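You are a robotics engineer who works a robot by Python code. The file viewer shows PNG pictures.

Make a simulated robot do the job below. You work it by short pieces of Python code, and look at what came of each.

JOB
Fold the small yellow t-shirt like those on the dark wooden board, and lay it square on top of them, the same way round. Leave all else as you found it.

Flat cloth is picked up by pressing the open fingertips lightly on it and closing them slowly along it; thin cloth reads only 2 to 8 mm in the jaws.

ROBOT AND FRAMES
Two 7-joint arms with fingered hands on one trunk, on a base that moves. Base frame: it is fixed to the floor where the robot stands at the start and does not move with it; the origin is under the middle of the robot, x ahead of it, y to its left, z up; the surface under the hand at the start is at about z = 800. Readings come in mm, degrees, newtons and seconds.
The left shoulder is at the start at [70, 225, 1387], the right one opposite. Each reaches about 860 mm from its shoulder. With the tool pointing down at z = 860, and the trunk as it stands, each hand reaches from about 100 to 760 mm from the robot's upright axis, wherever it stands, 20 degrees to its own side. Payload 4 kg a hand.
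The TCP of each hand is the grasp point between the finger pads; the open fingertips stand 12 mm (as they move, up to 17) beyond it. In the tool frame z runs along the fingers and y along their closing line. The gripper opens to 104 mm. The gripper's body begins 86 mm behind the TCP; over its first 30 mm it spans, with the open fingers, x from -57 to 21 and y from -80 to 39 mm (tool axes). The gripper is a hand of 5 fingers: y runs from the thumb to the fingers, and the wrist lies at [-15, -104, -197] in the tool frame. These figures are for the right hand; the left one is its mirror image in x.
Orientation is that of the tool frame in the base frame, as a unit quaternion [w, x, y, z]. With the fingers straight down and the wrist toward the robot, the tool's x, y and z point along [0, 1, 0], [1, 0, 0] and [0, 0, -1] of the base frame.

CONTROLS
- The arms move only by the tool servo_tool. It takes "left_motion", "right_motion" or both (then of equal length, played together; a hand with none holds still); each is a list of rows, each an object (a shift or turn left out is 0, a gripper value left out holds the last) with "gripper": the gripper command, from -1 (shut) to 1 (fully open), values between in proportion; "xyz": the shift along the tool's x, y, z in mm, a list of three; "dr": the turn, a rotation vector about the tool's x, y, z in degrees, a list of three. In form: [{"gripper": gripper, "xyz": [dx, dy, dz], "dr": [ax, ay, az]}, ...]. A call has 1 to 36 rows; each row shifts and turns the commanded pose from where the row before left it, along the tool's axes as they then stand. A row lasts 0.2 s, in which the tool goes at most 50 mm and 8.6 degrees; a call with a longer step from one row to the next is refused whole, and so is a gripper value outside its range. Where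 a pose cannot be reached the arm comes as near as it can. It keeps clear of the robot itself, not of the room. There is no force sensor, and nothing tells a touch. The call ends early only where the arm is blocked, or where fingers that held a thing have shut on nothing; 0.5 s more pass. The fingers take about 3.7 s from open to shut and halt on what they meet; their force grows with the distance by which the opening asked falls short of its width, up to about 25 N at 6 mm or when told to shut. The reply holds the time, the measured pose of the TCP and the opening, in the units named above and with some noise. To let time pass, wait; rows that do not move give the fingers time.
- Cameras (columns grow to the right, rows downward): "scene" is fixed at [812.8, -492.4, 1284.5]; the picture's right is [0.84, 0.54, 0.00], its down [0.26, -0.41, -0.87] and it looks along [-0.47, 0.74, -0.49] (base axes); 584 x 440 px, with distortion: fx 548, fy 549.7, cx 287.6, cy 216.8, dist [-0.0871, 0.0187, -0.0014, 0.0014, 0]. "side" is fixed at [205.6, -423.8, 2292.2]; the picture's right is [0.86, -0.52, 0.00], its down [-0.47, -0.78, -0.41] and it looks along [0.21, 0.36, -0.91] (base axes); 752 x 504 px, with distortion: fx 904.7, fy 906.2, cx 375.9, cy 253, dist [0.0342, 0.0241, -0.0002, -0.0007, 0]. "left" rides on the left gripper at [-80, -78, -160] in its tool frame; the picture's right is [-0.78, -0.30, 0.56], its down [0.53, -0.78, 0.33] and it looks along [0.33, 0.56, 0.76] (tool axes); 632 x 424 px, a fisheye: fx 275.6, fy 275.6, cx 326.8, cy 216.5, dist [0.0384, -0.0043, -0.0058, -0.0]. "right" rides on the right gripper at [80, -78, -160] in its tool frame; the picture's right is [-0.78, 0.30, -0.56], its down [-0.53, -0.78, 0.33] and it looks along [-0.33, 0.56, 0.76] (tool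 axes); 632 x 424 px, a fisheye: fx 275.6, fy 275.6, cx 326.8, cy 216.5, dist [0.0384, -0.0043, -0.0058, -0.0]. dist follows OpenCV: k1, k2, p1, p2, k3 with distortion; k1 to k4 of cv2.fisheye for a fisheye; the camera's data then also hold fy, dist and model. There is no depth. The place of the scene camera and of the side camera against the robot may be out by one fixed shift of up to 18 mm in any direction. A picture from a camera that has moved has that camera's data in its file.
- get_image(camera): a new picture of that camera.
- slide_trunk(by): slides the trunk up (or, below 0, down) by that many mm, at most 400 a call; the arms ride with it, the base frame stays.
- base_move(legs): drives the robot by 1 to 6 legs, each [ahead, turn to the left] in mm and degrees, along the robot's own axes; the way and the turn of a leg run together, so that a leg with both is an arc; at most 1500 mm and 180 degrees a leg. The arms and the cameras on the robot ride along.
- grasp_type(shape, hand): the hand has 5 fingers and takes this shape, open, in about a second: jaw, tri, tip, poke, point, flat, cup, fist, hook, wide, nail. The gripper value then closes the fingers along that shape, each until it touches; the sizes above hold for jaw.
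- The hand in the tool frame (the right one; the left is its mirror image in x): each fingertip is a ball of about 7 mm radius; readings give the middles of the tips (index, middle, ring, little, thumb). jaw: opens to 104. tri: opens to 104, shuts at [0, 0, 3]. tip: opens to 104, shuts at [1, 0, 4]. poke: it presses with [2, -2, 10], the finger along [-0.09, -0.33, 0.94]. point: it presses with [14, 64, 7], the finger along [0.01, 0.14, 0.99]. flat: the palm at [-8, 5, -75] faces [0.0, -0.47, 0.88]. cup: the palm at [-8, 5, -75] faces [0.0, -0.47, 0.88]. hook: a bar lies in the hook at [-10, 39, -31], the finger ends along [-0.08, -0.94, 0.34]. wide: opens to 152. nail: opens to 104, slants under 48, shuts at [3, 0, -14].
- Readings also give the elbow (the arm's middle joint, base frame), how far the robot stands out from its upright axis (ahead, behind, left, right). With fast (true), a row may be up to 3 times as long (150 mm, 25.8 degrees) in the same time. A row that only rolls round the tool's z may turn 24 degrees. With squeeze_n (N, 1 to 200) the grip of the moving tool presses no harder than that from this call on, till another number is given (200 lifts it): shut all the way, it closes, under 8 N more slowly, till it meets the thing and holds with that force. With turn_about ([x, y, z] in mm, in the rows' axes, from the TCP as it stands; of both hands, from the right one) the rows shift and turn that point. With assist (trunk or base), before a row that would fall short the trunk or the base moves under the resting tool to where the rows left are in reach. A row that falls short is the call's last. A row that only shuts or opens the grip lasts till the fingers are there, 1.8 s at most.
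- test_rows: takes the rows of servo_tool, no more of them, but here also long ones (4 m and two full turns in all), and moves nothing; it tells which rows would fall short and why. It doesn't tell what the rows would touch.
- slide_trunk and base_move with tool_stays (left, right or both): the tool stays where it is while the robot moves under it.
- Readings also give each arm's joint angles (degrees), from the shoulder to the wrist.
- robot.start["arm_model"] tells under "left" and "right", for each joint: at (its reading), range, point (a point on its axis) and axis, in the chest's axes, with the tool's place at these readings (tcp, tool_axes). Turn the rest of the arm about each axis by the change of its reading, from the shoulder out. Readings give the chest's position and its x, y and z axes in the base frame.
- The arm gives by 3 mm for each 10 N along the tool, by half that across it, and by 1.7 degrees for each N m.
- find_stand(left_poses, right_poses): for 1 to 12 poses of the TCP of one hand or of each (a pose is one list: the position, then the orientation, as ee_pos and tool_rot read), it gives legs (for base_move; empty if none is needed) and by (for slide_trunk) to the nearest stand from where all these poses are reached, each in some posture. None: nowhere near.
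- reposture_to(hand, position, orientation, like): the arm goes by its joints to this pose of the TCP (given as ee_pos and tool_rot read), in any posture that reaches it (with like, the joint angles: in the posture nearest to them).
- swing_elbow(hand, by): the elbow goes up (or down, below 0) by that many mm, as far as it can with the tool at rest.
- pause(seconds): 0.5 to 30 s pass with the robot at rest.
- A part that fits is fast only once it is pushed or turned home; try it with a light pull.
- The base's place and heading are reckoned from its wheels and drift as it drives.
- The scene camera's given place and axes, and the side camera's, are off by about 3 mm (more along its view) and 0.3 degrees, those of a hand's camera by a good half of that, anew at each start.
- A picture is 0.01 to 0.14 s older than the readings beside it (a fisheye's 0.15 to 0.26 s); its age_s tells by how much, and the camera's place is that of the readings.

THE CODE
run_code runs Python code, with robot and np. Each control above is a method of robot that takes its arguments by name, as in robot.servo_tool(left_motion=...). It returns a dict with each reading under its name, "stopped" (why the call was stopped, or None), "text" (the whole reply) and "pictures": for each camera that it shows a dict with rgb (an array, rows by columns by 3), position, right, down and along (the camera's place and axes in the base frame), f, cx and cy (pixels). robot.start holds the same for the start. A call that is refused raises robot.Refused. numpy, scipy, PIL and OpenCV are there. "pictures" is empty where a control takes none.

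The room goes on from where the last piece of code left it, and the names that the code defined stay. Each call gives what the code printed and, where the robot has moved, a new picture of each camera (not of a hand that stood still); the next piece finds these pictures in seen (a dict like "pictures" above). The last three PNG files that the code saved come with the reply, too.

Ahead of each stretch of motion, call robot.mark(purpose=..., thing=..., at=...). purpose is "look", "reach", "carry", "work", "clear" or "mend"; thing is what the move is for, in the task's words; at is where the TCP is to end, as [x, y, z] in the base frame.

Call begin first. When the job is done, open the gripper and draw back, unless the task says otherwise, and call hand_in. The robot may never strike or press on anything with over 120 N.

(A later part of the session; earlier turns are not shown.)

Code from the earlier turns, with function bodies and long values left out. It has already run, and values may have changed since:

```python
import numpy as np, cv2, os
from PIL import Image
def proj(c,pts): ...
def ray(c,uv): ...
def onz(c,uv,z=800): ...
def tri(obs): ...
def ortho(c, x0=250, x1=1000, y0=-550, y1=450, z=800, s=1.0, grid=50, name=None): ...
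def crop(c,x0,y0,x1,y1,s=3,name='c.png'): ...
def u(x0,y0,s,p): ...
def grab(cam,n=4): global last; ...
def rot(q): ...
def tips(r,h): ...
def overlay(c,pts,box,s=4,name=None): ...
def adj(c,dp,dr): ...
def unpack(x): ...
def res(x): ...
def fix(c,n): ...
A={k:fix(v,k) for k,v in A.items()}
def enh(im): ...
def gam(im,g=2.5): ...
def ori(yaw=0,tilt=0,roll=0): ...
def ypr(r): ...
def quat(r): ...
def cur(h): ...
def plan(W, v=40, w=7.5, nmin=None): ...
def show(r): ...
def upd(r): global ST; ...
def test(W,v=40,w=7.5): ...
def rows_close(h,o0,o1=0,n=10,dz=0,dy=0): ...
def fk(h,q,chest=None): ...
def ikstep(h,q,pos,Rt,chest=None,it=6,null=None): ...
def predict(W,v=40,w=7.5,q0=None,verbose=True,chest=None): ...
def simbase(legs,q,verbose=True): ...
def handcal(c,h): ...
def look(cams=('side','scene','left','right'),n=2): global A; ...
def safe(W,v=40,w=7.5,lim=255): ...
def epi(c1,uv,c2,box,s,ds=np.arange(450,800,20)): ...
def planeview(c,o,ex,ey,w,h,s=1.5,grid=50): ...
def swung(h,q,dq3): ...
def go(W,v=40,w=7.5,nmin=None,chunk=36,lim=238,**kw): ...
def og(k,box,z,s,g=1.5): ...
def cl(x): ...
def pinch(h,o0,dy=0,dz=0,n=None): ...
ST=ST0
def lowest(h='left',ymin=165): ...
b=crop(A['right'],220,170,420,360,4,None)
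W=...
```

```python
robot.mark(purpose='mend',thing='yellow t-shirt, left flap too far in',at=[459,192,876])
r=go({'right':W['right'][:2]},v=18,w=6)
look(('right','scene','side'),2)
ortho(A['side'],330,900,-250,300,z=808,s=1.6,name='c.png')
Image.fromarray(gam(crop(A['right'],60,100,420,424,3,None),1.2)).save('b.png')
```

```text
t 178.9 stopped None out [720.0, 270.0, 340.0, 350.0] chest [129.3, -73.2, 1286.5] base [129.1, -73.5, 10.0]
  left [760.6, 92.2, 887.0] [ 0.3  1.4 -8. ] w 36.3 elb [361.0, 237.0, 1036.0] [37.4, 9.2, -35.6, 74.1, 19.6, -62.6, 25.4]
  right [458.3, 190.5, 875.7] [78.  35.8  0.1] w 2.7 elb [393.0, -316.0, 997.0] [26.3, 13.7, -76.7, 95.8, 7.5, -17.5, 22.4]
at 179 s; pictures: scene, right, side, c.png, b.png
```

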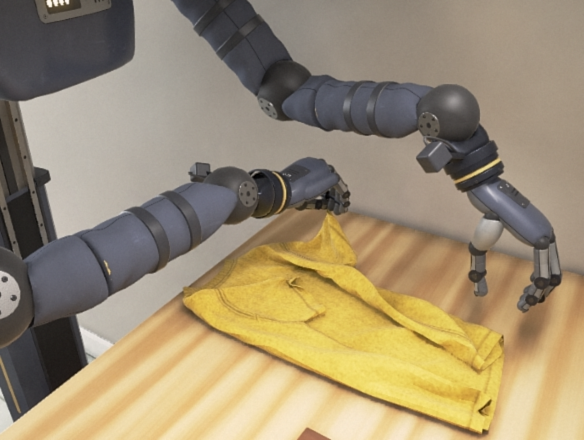

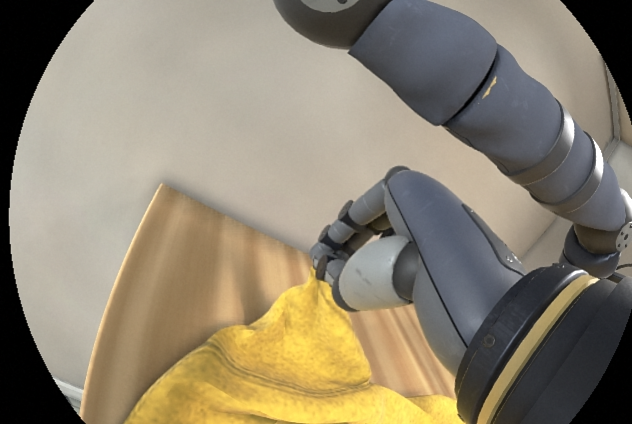

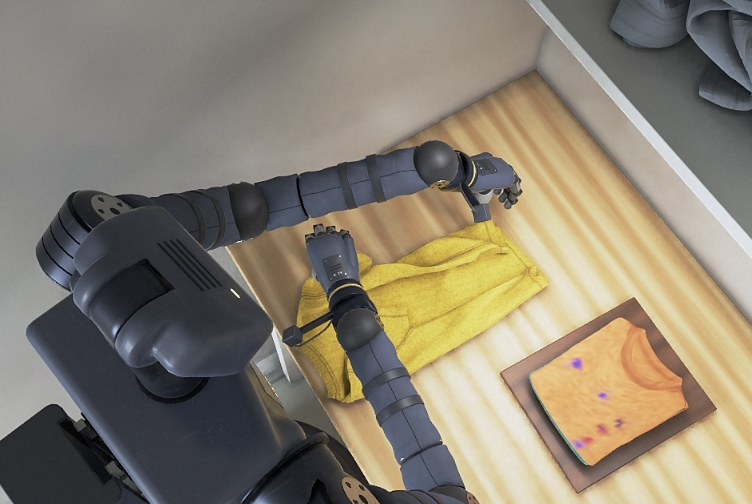

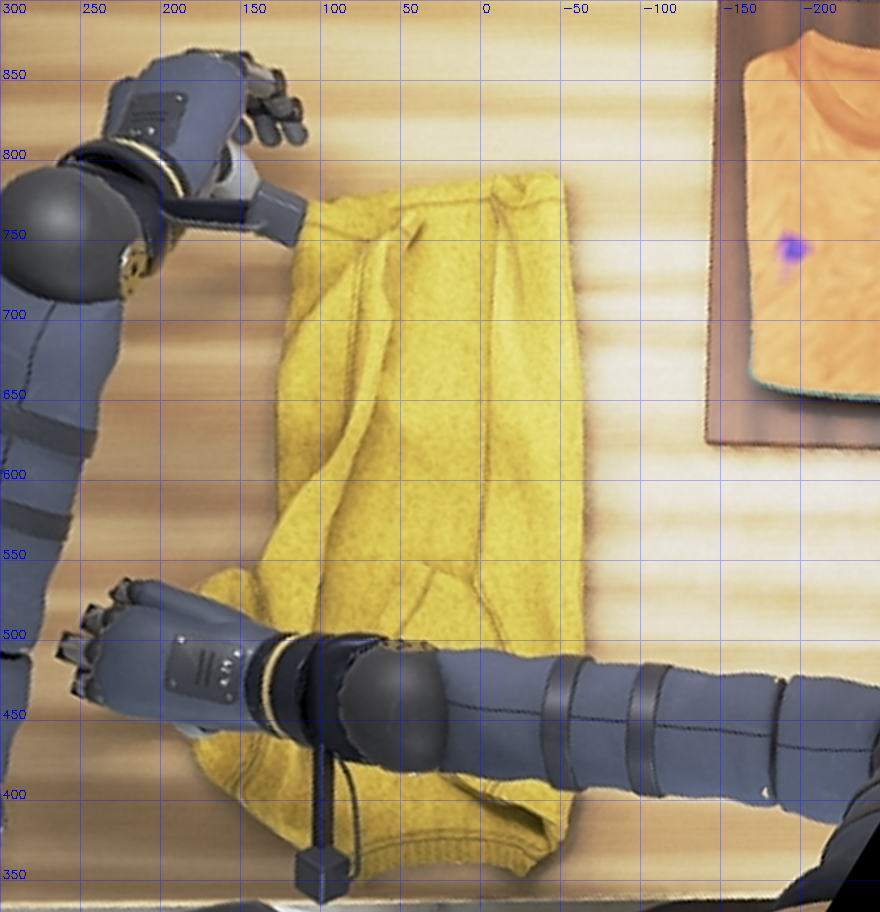

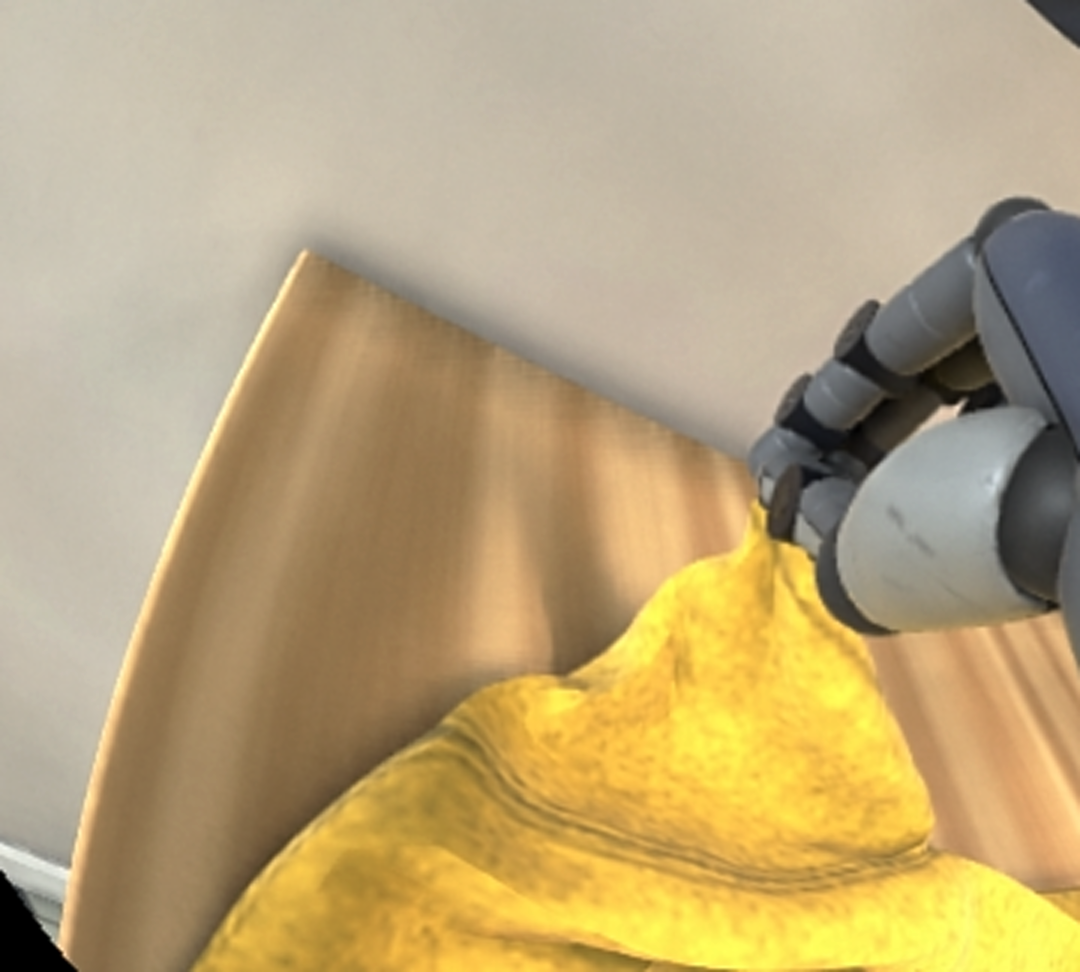

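```python
robot.mark(purpose='mend',thing='yellow t-shirt, left flap too far in',at=[464,2,843])
r=go({'right':[[459,130,898,80,22,0,0],[461,55,884,84,6,0,0],[464,2,843,86,-2,0,0]]},v=16,w=6)
look(('right','scene','side'),2)
ortho(A['side'],330,900,-250,300,z=808,s=1.6,name='c.png')
Image.fromarray(np.hstack([og('right',(340,600,-90,160),810,3,1.2),og('scene',(340,600,-90,160),810,3,1.)])).save('a.png')
```

```text
t 182.3 stopped None out [720.0, 270.0, 340.0, 450.0] chest [129.6, -73.3, 1286.9] base [129.1, -73.5, 10.0]
  left [760.8, 92.3, 886.8] [ 0.3  1.4 -8. ] w 36.3 elb [361.0, 237.0, 1037.0] [37.4, 9.2, -35.6, 74.1, 19.6, -62.5, 25.4]
  right [464.8, 2.7, 842.9] [86.1 -2.1  0. ] w 2.7 elb [485.0, -400.0, 1102.0] [50.8, 32.1, -93.8, 113.0, 42.3, -47.1, 12.2]
at 182 s; pictures: scene, right, side, c.png, a.png
```

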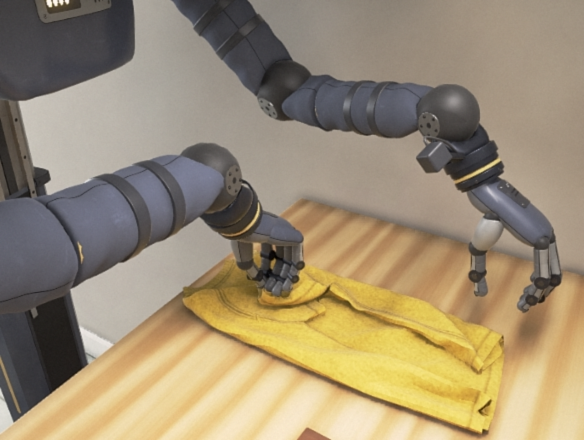

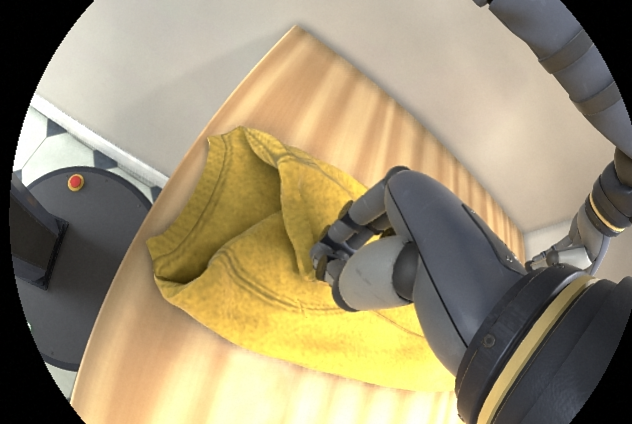

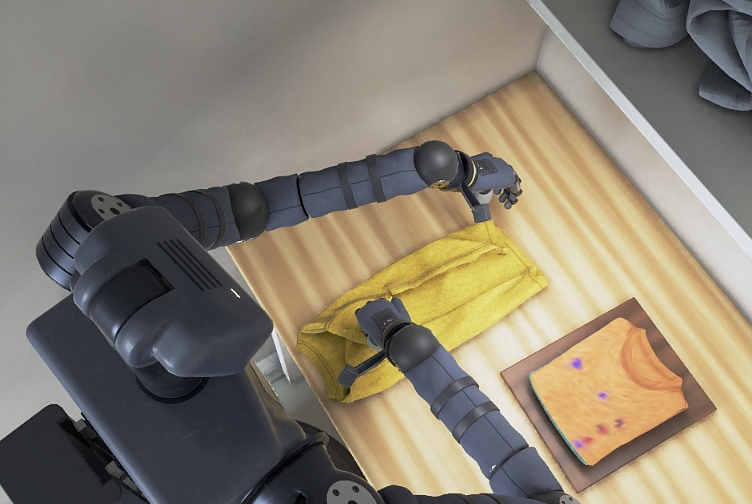

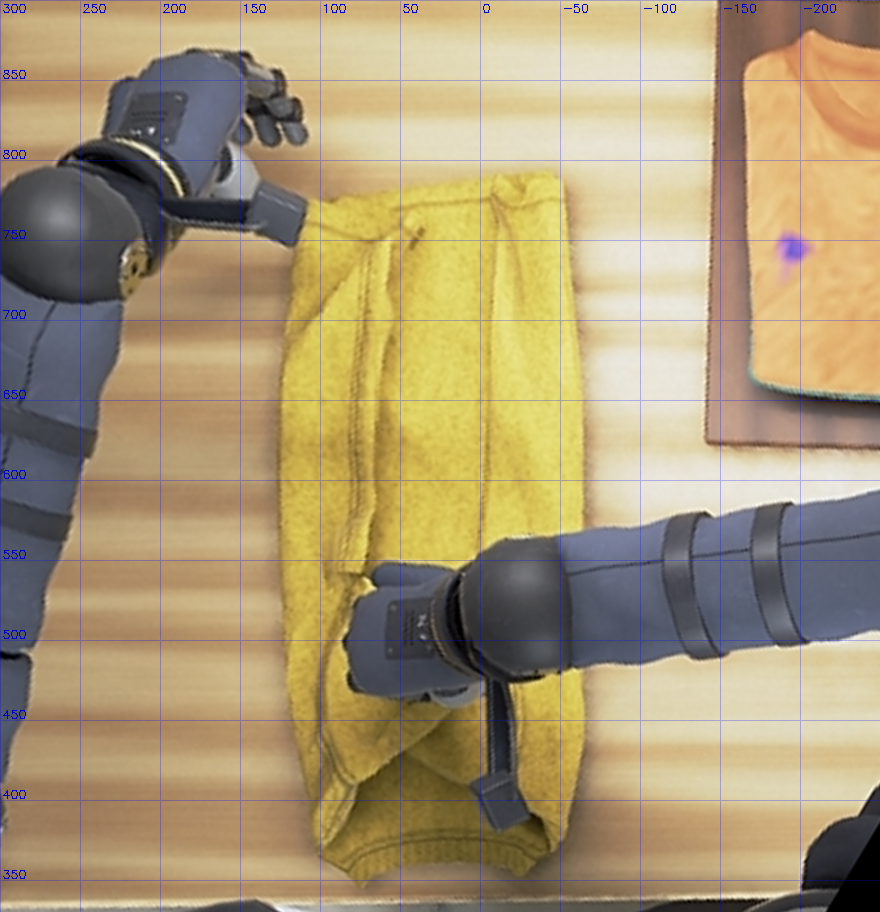

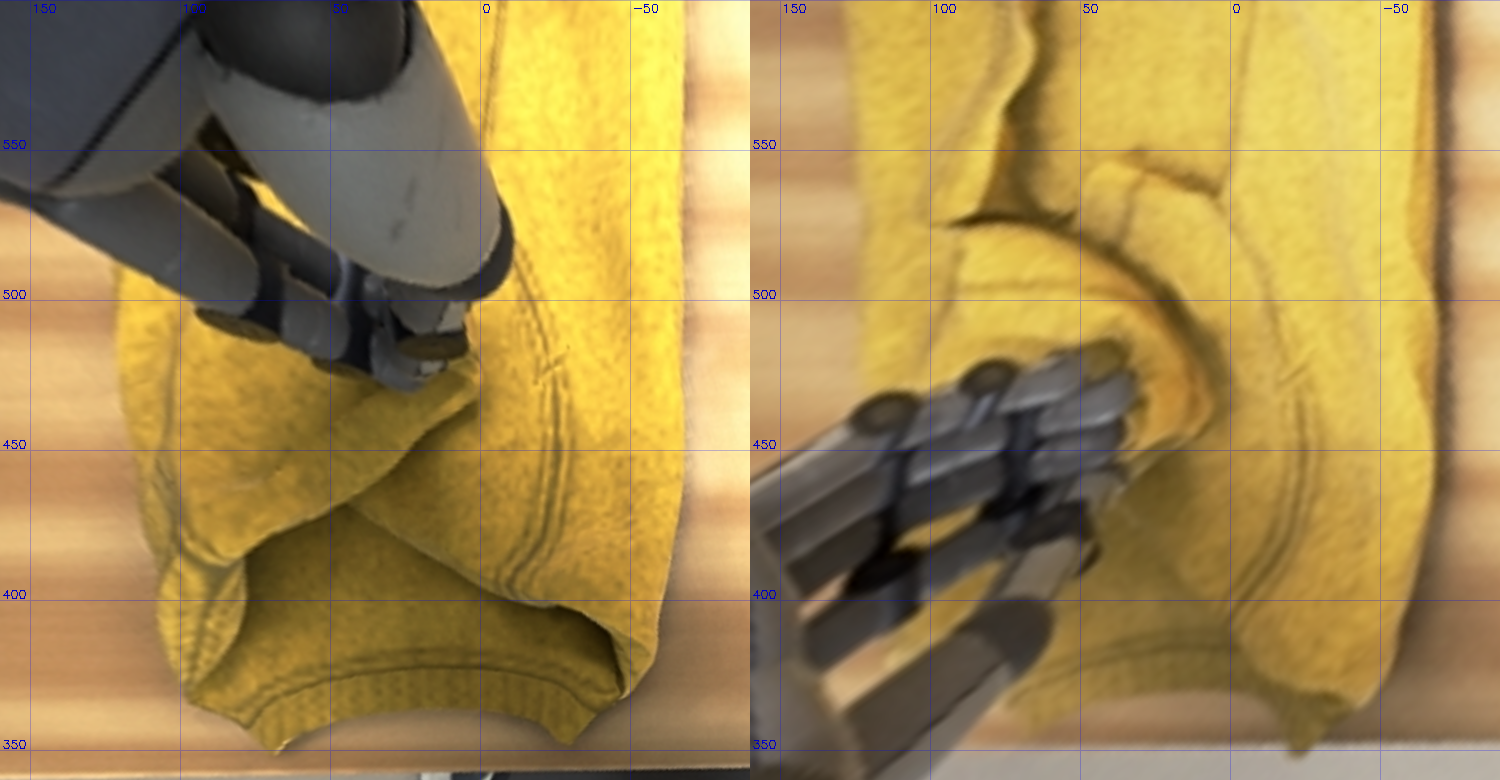

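```python
r=go({'right':[[467,-15,828,86,-4,0,0]]},v=8)
robot.mark(purpose='clear',thing='yellow t-shirt, left cuff',at=[700,-45,900])
r=go({'right':[[468,-22,829,86,-4,0,16],[470,-28,858,86,-4,0,34],[600,-50,905,55,0,4,36],[755,-38,890,28,0,9,36]]},v=[10,14,38,38],nmin=[4,3,1,1])
look(n=3)
ortho(A['side'],330,900,-250,300,z=808,s=1.6,name='c.png')
Image.fromarray(np.hstack([og('right',(660,830,-90,150),808,3.2,1.6),og('left',(660,830,-90,150),808,3.2,1.6)])).save('a.png')
```

```text
t 183.5 stopped None out [720.0, 270.0, 340.0, 460.0] chest [129.7, -73.5, 1287.6] base [129.1, -73.5, 10.0]
  left [760.8, 92.2, 886.8] [ 0.3  1.4 -8. ] w 36.3 elb [361.0, 237.0, 1037.0] [37.4, 9.2, -35.7, 74.0, 19.6, -62.4, 25.4]
  right [466.7, -15.1, 827.4] [86.1 -3.8 -0. ] w 2.7 elb [484.0, -408.0, 1107.0] [51.1, 33.6, -96.1, 111.9, 42.4, -45.7, 11.5]
t 187.6 stopped None out [720.0, 270.0, 340.0, 440.0] chest [129.2, -73.7, 1286.6] base [129.1, -73.5, 10.0]
  left [760.5, 92.0, 887.1] [ 0.3  1.4 -8. ] w 36.3 elb [361.0, 237.0, 1036.0] [37.4, 9.2, -35.6, 74.1, 19.6, -62.6, 25.4]
  right [754.8, -38.2, 890.8] [28.2 -0.   9. ] w 35.8 elb [510.0, -381.0, 1128.0] [56.9, 29.1, -74.7, 80.3, 46.4, -48.1, 40.4]
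at 188 s; pictures: scene, right, side, c.png, a.png
```

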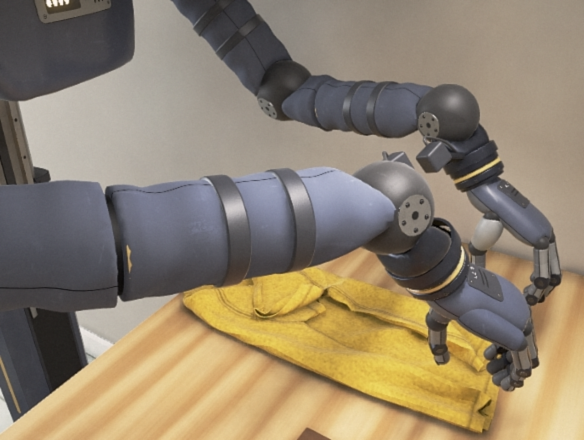

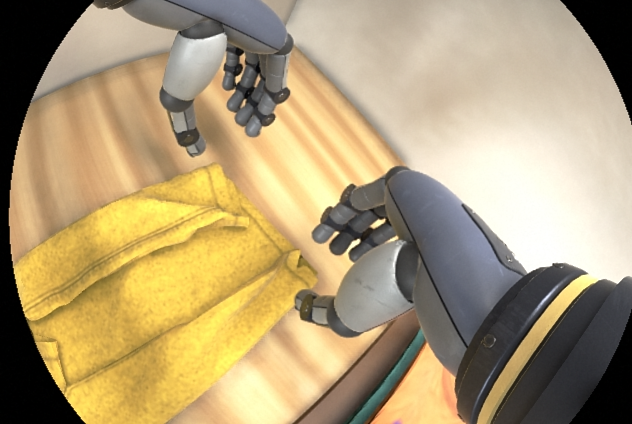

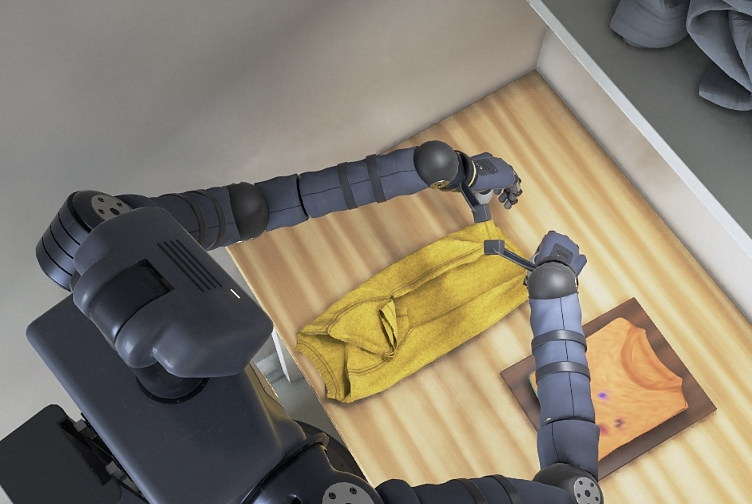

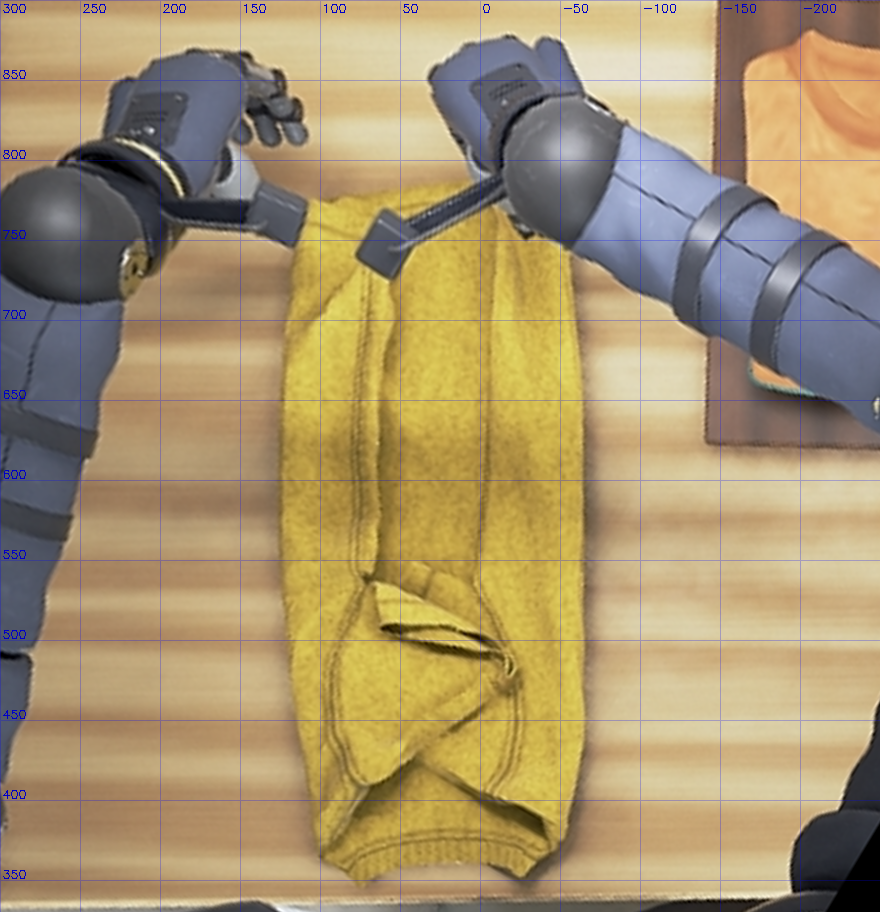

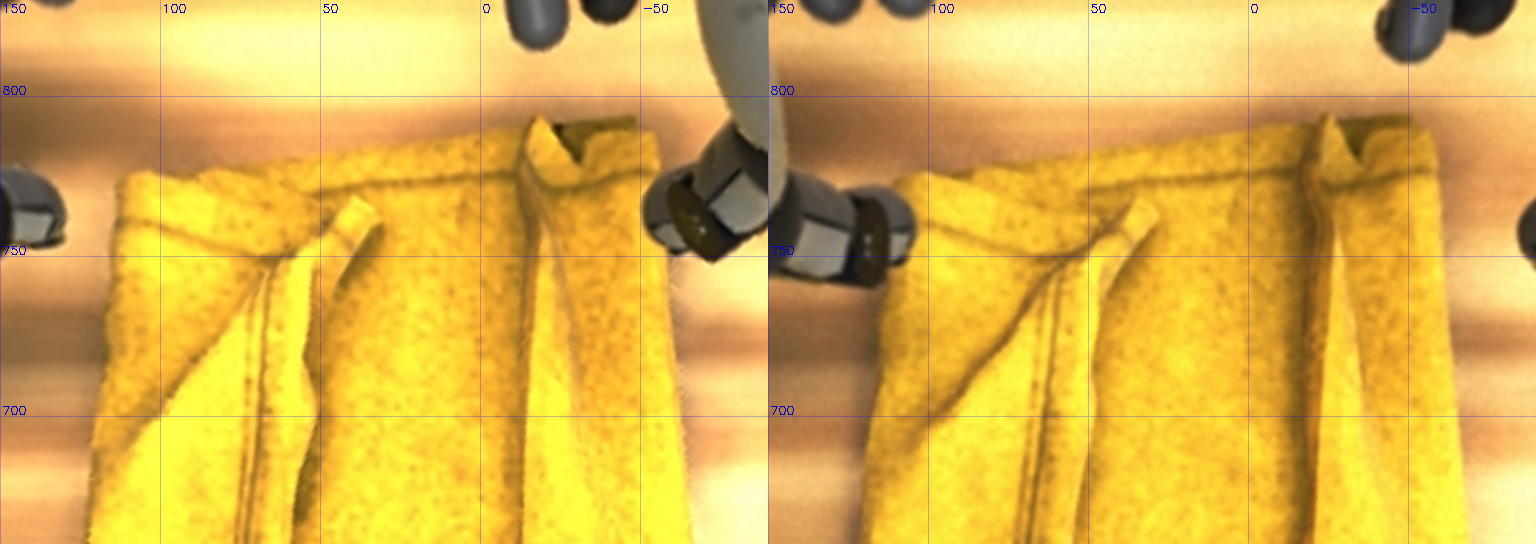

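```python
def campos(h,p):
    return np.array(p[:3])+ori(*p[3:6]).apply([-80 if h=='left' else 80,-78,-160])
def half(yl0,yl1,yr0,yr1,rl=-8,rr=9):
    L=[[767,90,814,yl0,-5,rl,36],[750,90,865,yl0,-4,rl,0],[680,88,925,yl0+(yl1-yl0)*.3,0,rl,0],[570,86,945,yl0+(yl1-yl0)*.6,3,rl,0],[460,84,910,yl1,6,rl,0],[392,83,838,yl1,8,rl,0]]
    Rr=[[780,-27,814,yr0,-5,rr,36],[762,-28,865,yr0,-4,rr,0],[688,-30,927,yr0+(yr1-yr0)*.3,0,rr,0],[573,-32,947,yr0+(yr1-yr0)*.6,3,rr,0],[458,-34,912,yr1,6,rr,0],[387,-35,838,yr1,8,rr,0]]
    return {'left':L,'right':Rr}
for a in ((0,0,28,28),(0,12,28,40),(3,20,30,50)):
    W=half(*a);print(a,[round(np.linalg.norm(campos('left',l)-campos('right',r_))) for l,r_ in zip(W['left'],W['right'])])
    for d in (0,10,20):
        q={'left':swung('left',ST['left_joint angles'],d),'right':ST['right_joint angles']}
        o=predict(W,q0=q,verbose=(d==10));print(d,fk('left',q['left'])[2][3].round(),o['left']['E'][:,1].round(),o['left']['Q'][:,1].round())
    print(robot.test_rows(**plan(W))['text'][:300])
```

```text
(0, 0, 28, 28) [42, 45, 51, 56, 60, 64]
0 [ 361.  237. 1036.] [224. 214. 211. 220. 232. 242. 252. 262. 270. 277. 285. 292. 298. 304.
 311. 317. 322. 327. 329. 330. 328.] [ 7.  5.  4.  6.  8. 10. 12. 15. 16. 18. 20. 22. 24. 26. 28. 30. 32. 34.
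 36. 37. 37.]
left n 21 elbow y 186.0 266.0 zmin 968.0 end [ -16.  264. 1026.] q [-34.  25. -28. 133. -14. -49.  35.] margin [ 32.  23. 119.   5. 148.  30. 137.] err 0.0
right n 21 elbow y -438.0 -317.0 zmin 1028.0 end [ 375. -436. 1028.] q [ 24.  35. -97. 128. -24. -75.  86.] margin [ 90.  41.  50.   8. 108.  36.  86.] err 0.0
10 [ 353.  203. 1022.] [194. 189. 186. 192. 199. 205. 211. 217. 222. 226. 231. 235. 239. 244.
 249. 254. 259. 263. 265. 266. 264.] [ 1.  0. -0.  1.  2.  4.  5.  7.  8.  9. 11. 12. 14. 15. 17. 19. 21. 23.
 24. 25. 25.]
20 [ 348.  166. 1016.] [163. 161. 161. 162. 164. 166. 168. 169. 170. 171. 172. 174. 175. 177.
 180. 184. 187. 191. 194. 197. 197.] [-5. -5. -5. -5. -4. -3. -3. -2. -1. -0.  1.  2.  3.  4.  5.  7.  9. 10.
 12. 13. 14.]
every row is in reach
left fingertips at the last pose, as now bent (base frame): [[417.0, 77.0, 839.0], [417.0, 94.0, 836.0], [418.0, 111.0, 838.0], [418.0, 127.0, 848.0], [366.0, 83.0, 832.0]]
right fingertips at the last pose, as now bent (base frame): [[407.0, -16.0, 838.0], [415.0, -30.0, 836.0
(0, 12, 28, 40) [42, 45, 53, 60, 69, 72]
0 [ 361.  237. 1036.] [224. 214. 211. 220. 232. 241. 250. 258. 264. 270. 275. 280. 284. 288.
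 291. 294. 299. 305. 310. 314. 316.] [ 7.  5.  4.  6.  8. 10. 12. 14. 15. 17. 19. 20. 22. 23. 24. 26. 28. 30.
 32. 34. 34.]
left n 21 elbow y 186.0 252.0 zmin 964.0 end [ -14.  252. 1020.] q [-33.  23. -33. 132. -29. -55.  52.] margin [ 33.  23. 114.   5. 135.  27. 120.] err 0.0
right n 21 elbow y -459.0 -317.0 zmin 1041.0 end [ 371. -458. 1041.] q [ 23.  40. -93. 129. -18. -62.  74.] margin [ 89.  41.  54.   9. 108.  48.  98.] err 0.0
10 [ 353.  203. 1022.] [194. 189. 186. 192. 199. 205. 209. 212. 215. 218. 221. 223. 225. 227.
 229. 231. 235. 241. 247. 251. 252.] [ 1.  0. -0.  1.  2.  4.  5.  6.  7.  8.  9. 10. 11. 13. 14. 15. 17. 19.
 21. 23. 23.]
20 [ 348.  166. 1016.] [163. 161. 161. 162. 164. 165. 165. 164. 163. 163. 162. 161. 161. 160.
 160. 161. 164. 170. 175. 179. 180.] [-5. -5. -5. -5. -4. -4. -3. -3. -2. -2. -1. -0.  0.  1.  2.  4.  5.  7.
  9. 10. 11.]
every row is in reach
left fingertips at the last pose, as now bent (base frame): [[417.0, 82.0, 839.0], [414.0, 99.0, 836.0], [411.0, 116.0, 838.0], [409.0, 132.0, 848.0], [367.0, 78.0, 832.0]]
right fingertips at the last pose, as now bent (base frame): [[403.0, -12.0, 838.0], [414.0, -25.0, 835.0
(3, 20, 30, 50) [42, 45, 56, 66, 78, 81]
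0 [ 361.  237. 1036.] [222. 212. 208. 217. 228. 237. 245. 250. 255. 260. 264. 268. 271. 273.
 275. 277. 282. 289. 297. 302. 306.] [ 6.  4.  4.  5.  8.  9. 11. 13. 14. 15. 17. 18. 19. 20. 22. 23. 25. 27.
 29. 31. 32.]
left n 21 elbow y 183.0 245.0 zmin 961.0 end [  -7.  245. 1014.] q [-32.  22. -37. 132. -37. -62.  62.] margin [ 34.  22. 110.   6. 127.  25. 110.] err 0.0
right n 21 elbow y -471.0 -316.0 zmin 1051.0 end [ 372. -471. 1051.] q [ 23.  42. -89. 129. -10. -53.  63.] margin [ 89.  40.  58.  10. 105.  56. 109.] err 0.0
10 [ 353.  203. 1022.] [192. 185. 183. 188. 195. 200. 203. 205. 206. 208. 210. 211. 212. 213.
 213. 215. 220. 227. 235. 241. 245.] [ 1. -0. -1.  0.  2.  3.  4.  5.  5.  6.  7.  8.  9. 10. 11. 13. 15. 17.
 19. 21. 22.]
20 [ 348.  166. 1016.] [161. 158. 157. 158. 160. 160. 158. 156. 154. 152. 151. 149. 148. 146.
 145. 146. 149. 156. 164. 169. 172.] [-5. -6. -6. -6. -5. -4. -4. -4. -4. -3. -3. -2. -2. -1. -0.  1.  3.  5.
  7.  9. 10.]
every row is in reach
left fingertips at the last pose, as now bent (base frame): [[417.0, 86.0, 838.0], [412.0, 101.0, 836.0], [407.0, 118.0, 838.0], [401.0, 134.0, 848.0], [368.0, 74.0, 832.0]]
right fingertips at the last pose, as now bent (base frame): [[399.0, -9.0, 838.0], [412.0, -20.0, 836.0
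at 188 s; pictures: scene, side
```

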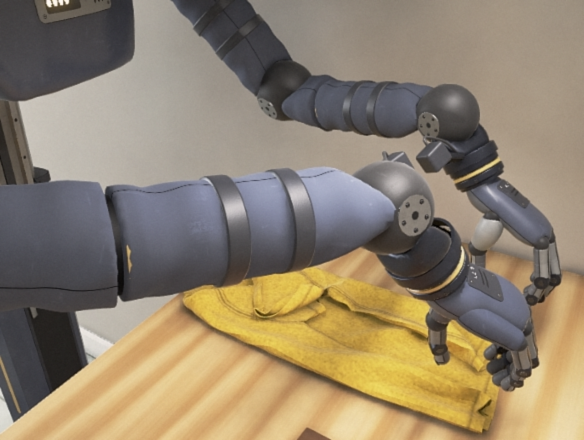

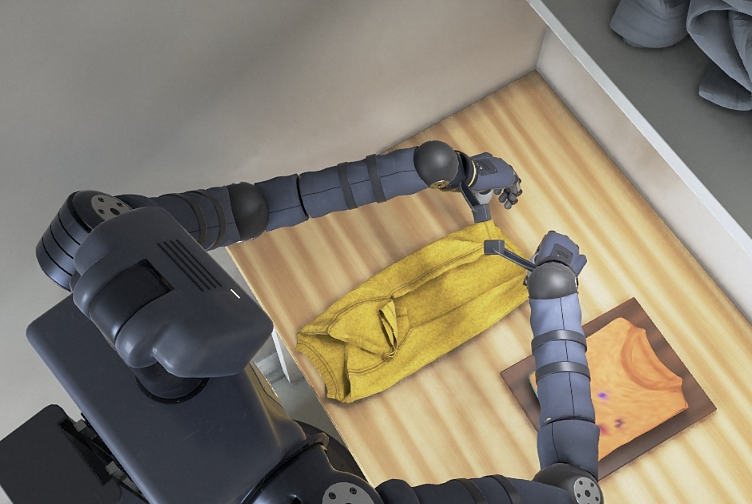

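```python
import inspect
look()
im=og('side',(280,950,-450,300),810,1.3)
Image.fromarray(im).save('o.png')
Image.fromarray(A['scene']['rgb']).resize((1168,880),Image.BICUBIC).save('s.png')
Image.fromarray(np.vstack([A['left']['rgb'],A['right']['rgb']])).save('h.png')
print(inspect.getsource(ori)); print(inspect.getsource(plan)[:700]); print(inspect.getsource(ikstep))
```

```text
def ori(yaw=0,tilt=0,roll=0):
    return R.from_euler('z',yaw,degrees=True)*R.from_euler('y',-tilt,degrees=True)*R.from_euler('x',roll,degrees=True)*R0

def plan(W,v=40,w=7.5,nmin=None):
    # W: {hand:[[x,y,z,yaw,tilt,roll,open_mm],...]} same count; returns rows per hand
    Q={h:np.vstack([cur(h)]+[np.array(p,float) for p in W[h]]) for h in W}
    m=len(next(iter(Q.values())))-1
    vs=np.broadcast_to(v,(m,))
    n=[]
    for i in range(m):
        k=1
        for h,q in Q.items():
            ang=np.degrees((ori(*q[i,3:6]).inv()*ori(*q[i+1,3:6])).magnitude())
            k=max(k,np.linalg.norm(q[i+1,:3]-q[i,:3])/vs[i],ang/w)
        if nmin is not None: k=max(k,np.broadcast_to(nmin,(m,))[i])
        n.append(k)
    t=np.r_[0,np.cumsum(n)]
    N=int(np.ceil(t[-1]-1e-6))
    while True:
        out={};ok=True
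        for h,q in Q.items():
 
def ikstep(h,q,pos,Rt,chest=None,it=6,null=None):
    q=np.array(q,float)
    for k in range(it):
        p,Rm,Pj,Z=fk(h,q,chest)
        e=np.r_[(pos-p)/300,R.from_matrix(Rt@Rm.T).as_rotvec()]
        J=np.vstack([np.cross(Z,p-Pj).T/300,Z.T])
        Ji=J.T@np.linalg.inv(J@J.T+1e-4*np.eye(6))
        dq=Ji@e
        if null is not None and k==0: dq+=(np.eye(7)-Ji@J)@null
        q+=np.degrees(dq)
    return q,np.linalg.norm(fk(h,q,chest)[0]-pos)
at 188 s; pictures: o.png, s.png, h.png
```

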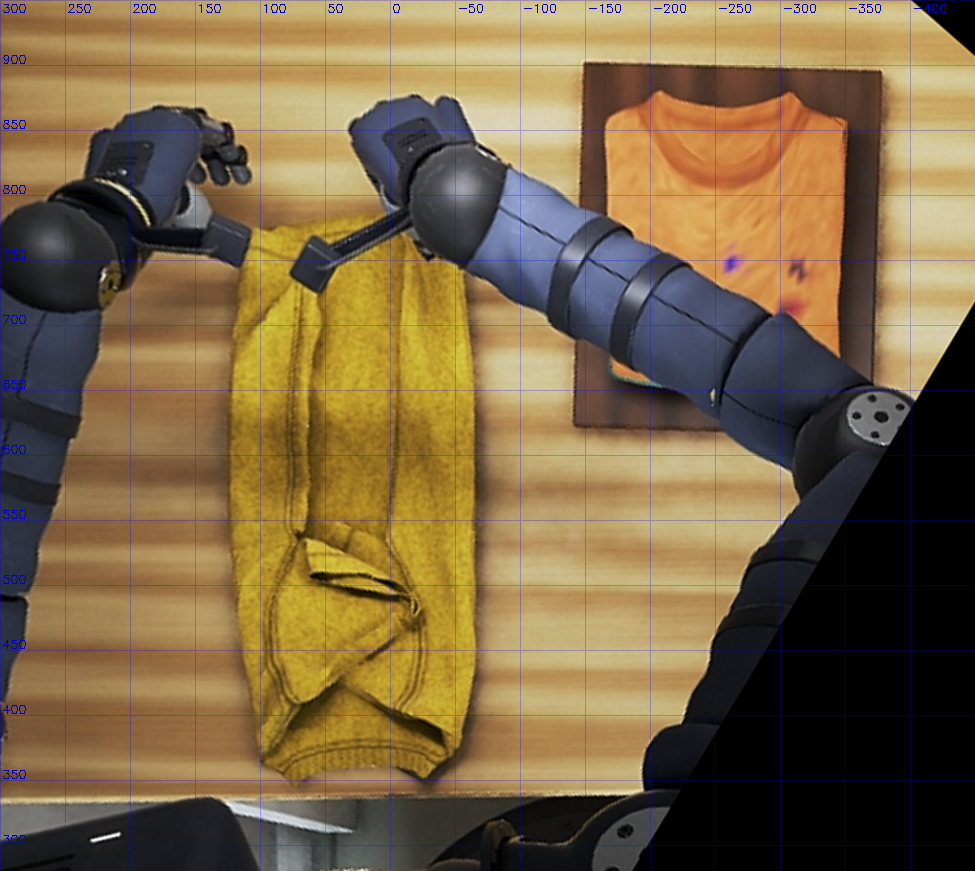

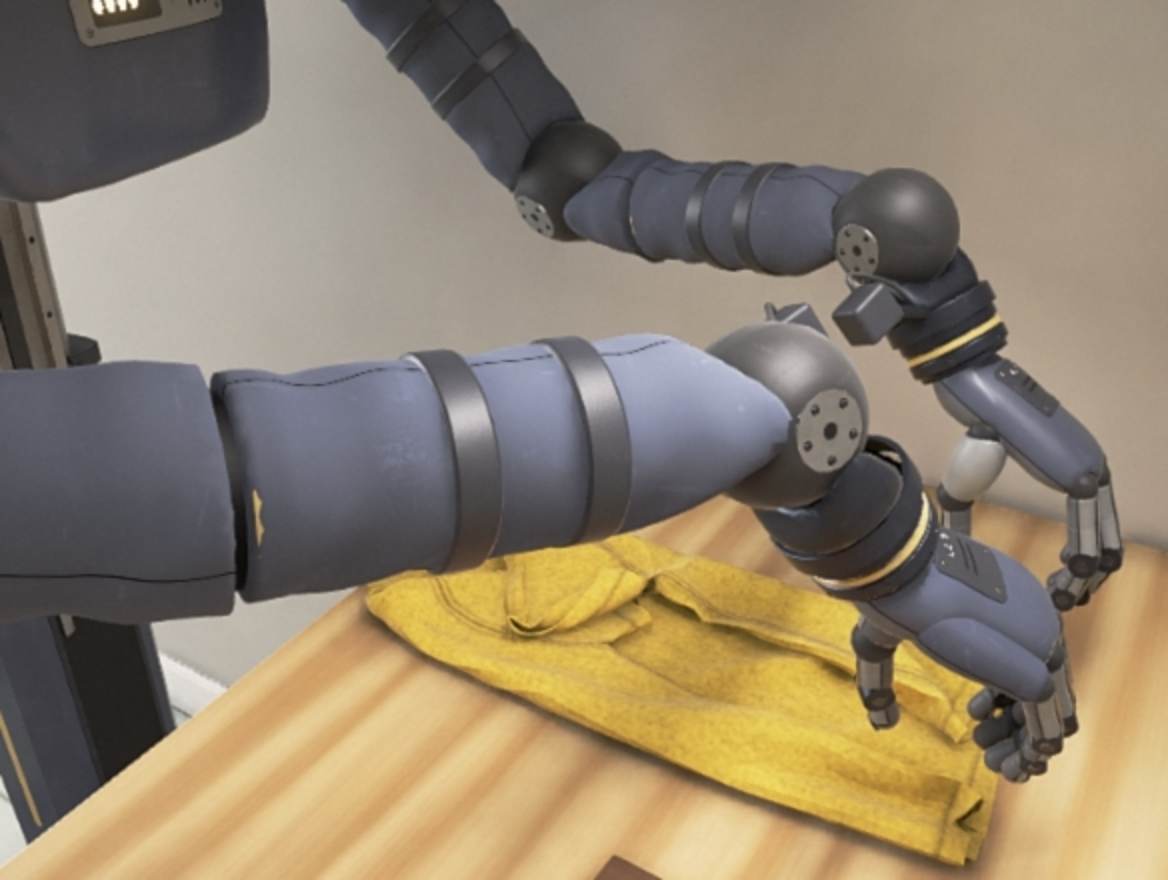

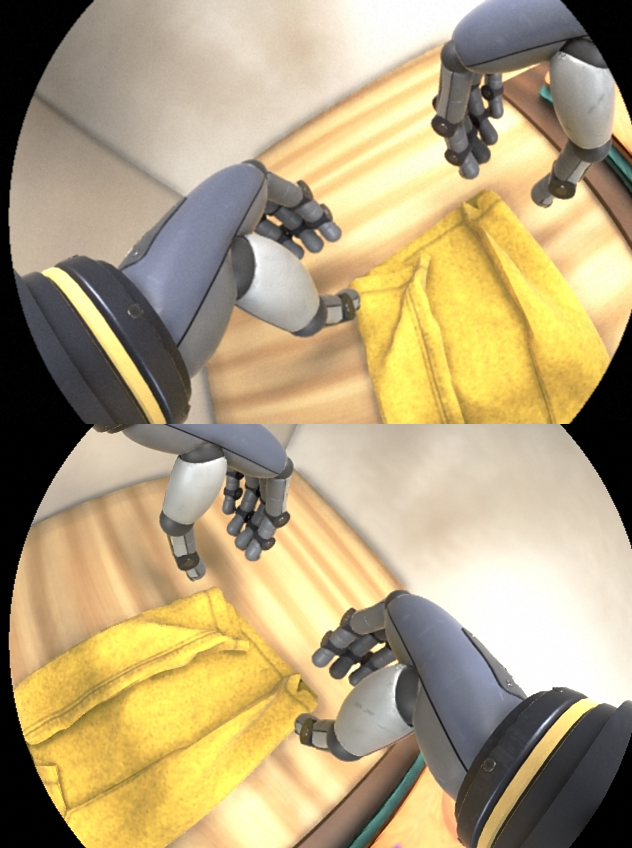

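```python
box=(700,830,-90,150)
a=og('left',box,808,4.5,2.0);b=og('right',box,808,4.5,2.0)
Image.fromarray(np.vstack([a,b])).save('o.png')
c=og('scene',box,808,4.5,1.2);d=og('side',box,808,4.5,1.0)
Image.fromarray(np.vstack([c,d])).save('o2.png')
for yl,yr,rr in [(0,28,9),(0,35,9),(0,35,12),(0,40,9),(0,40,12),(-5,35,11),(5,45,11),(12,50,11)]:
    l=campos('left',[767,92,814,yl,-5,-8]);r=campos('right',[781,-30,814,yr,-5,rr])
    print(yl,yr,rr,(l-r).round(),np.linalg.norm(l-r).round())
l=campos('left',cur('left'));r=campos('right',cur('right'));print('now',(l-r).round(),np.linalg.norm(l-r).round())
```

```text
0 28 9 [ 4. 47. -1.] 47.0
0 35 9 [ 6. 57. -1.] 57.0
0 35 12 [ 0. 64. -4.] 64.0
0 40 9 [ 6. 64. -1.] 64.0
0 40 12 [-0. 71. -4.] 71.0
-5 35 11 [-3. 67. -3.] 67.0
5 45 11 [ 7. 70. -3.] 71.0
12 50 11 [13. 70. -3.] 72.0
now [18. 62. -7.] 65.0
at 188 s; pictures: o.png, o2.png
```

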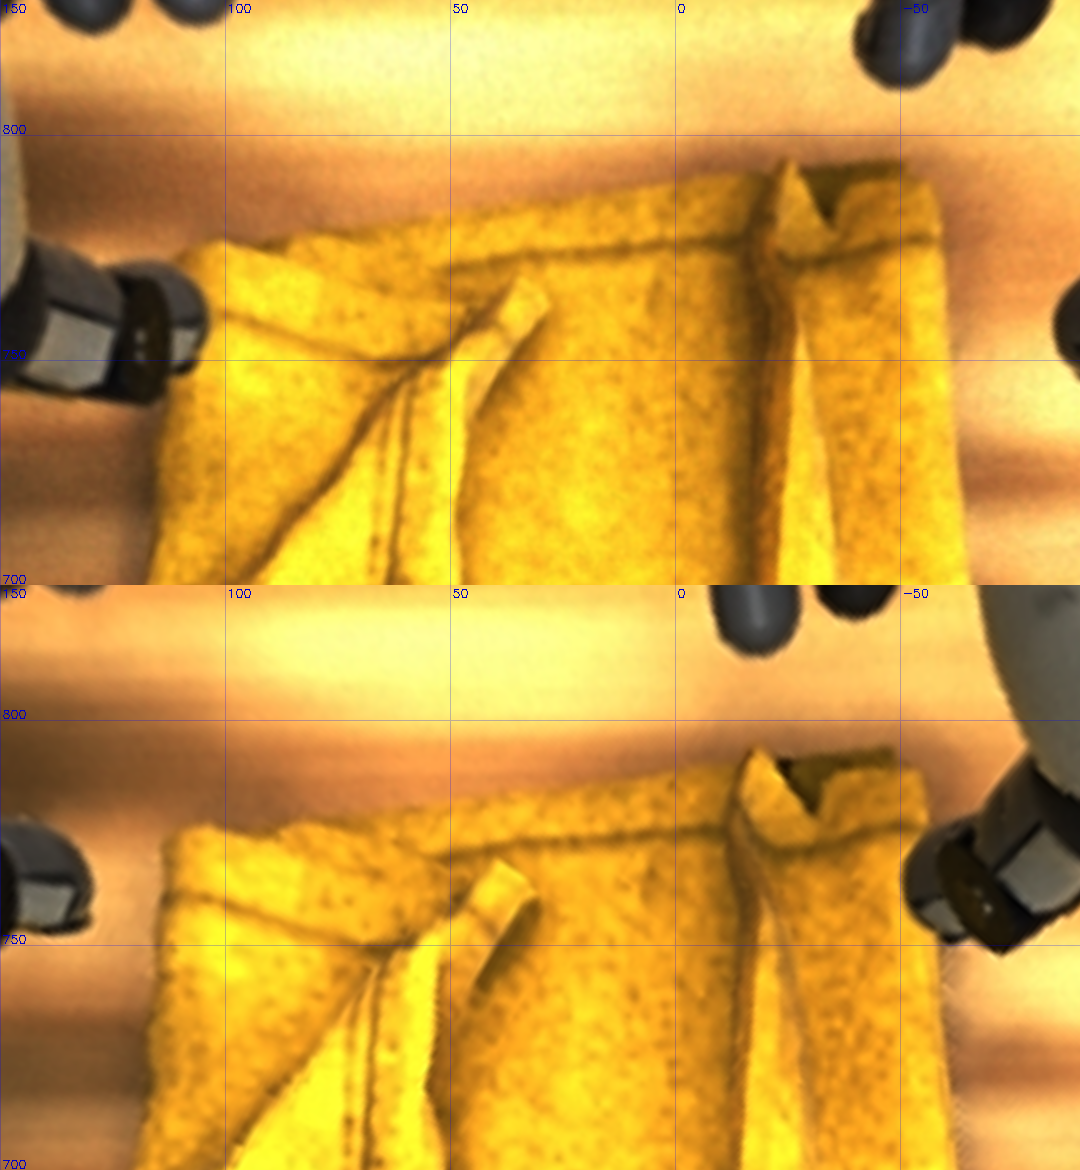

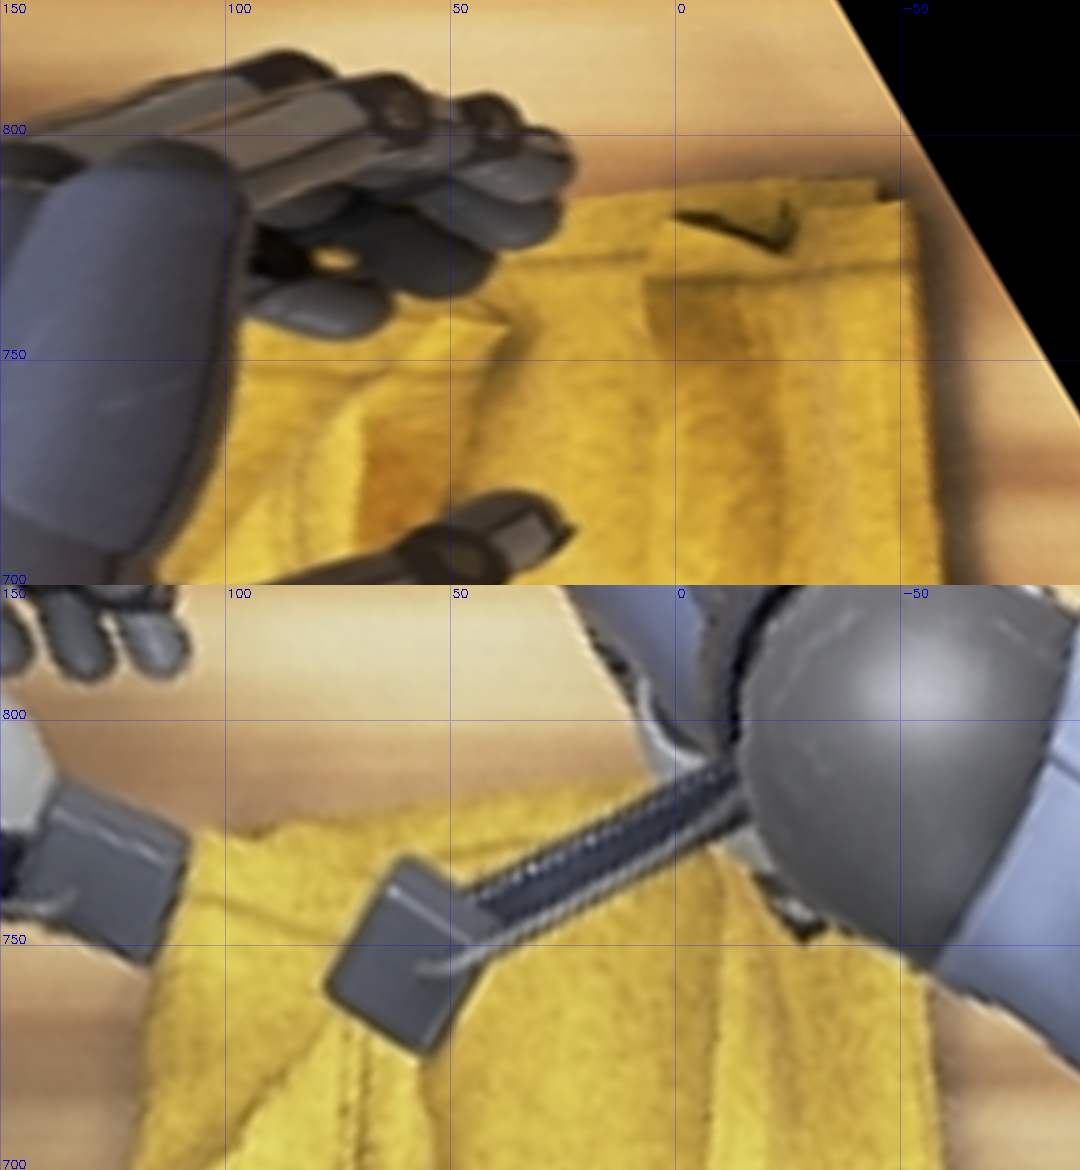

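```python
robot.mark(purpose='reach',thing='hem of the yellow t-shirt',at=[767,91,814])
r=upd(robot.swing_elbow(hand='left',by=-19))
W={'left':[[767,91,835,0,-5,-8,36],[767,91,815,0,-5,-8,36]],'right':[[781,-28,837,35,-5,10,36],[781,-28,815,35,-5,10,36]]}
safe(W)
r=go(W,v=[25,10])
print(tips(r,'left').round(1));print(tips(r,'right').round(1))
look()
Image.fromarray(np.vstack([crop(A['left'],200,100,500,380,3) if False else gam(A['left']['rgb'],1.5),gam(A['right']['rgb'],1.5)])).resize((1011,1357),Image.BICUBIC).save('h.png')
```

```text
t 188.4 stopped None out [720.0, 270.0, 310.0, 440.0] chest [129.7, -73.8, 1287.2] base [129.1, -73.5, 10.0]
  left [760.8, 91.8, 886.8] [ 0.2  1.4 -8.2] w 36.3 elb [352.0, 196.0, 1021.0] [33.1, 1.7, -23.2, 74.0, 12.5, -65.0, 15.6]
  right [754.9, -38.4, 890.2] [28.2  0.1  8.9] w 35.8 elb [510.0, -381.0, 1128.0] [56.8, 29.1, -74.7, 80.3, 46.3, -48.0, 40.5]
left n 3 elbow y 182.0 189.0 zmin 1032.0 end [ 374.  182. 1036.] q [ 37.  -1. -24.  55.  14. -57.  13.] margin [102.  22. 123.  53. 150.  52. 158.] err 0.0
right n 3 elbow y -344.0 -314.0 zmin 1116.0 end [ 518. -314. 1116.] q [ 57.  17. -77.  52.  67. -40.  12.] margin [111.  40.  70.  50.  97.  71. 149.] err 0.0
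t 189.9 stopped None out [720.0, 270.0, 310.0, 380.0] chest [129.4, -73.4, 1286.5] base [129.1, -73.5, 10.0]
  left [766.5, 91.4, 815.6] [ 0.3 -4.9 -7.8] w 36.3 elb [374.0, 190.0, 1037.0] [37.8, 0.3, -26.9, 55.3, 16.0, -57.0, 15.0]
  right [780.9, -27.0, 815.6] [34.8 -5.  10.1] w 35.8 elb [517.0, -313.0, 1113.0] [56.4, 17.0, -75.6, 52.1, 65.8, -40.4, 11.9]
[[790.6  85.5 809.8]
 [790.6 101.3 808.3]
 [792.2 119.3 810.1]
 [795.3 135.5 819.5]
 [739.4  91.2 814.3]]
[[797.3  -7.2 810.3]
 [806.5 -20.9 807.4]
 [816.8 -34.7 807.3]
 [829.4 -47.6 817.4]
 [759.  -41.3 815.2]]
at 190 s; pictures: scene, right, left, side, h.png
```

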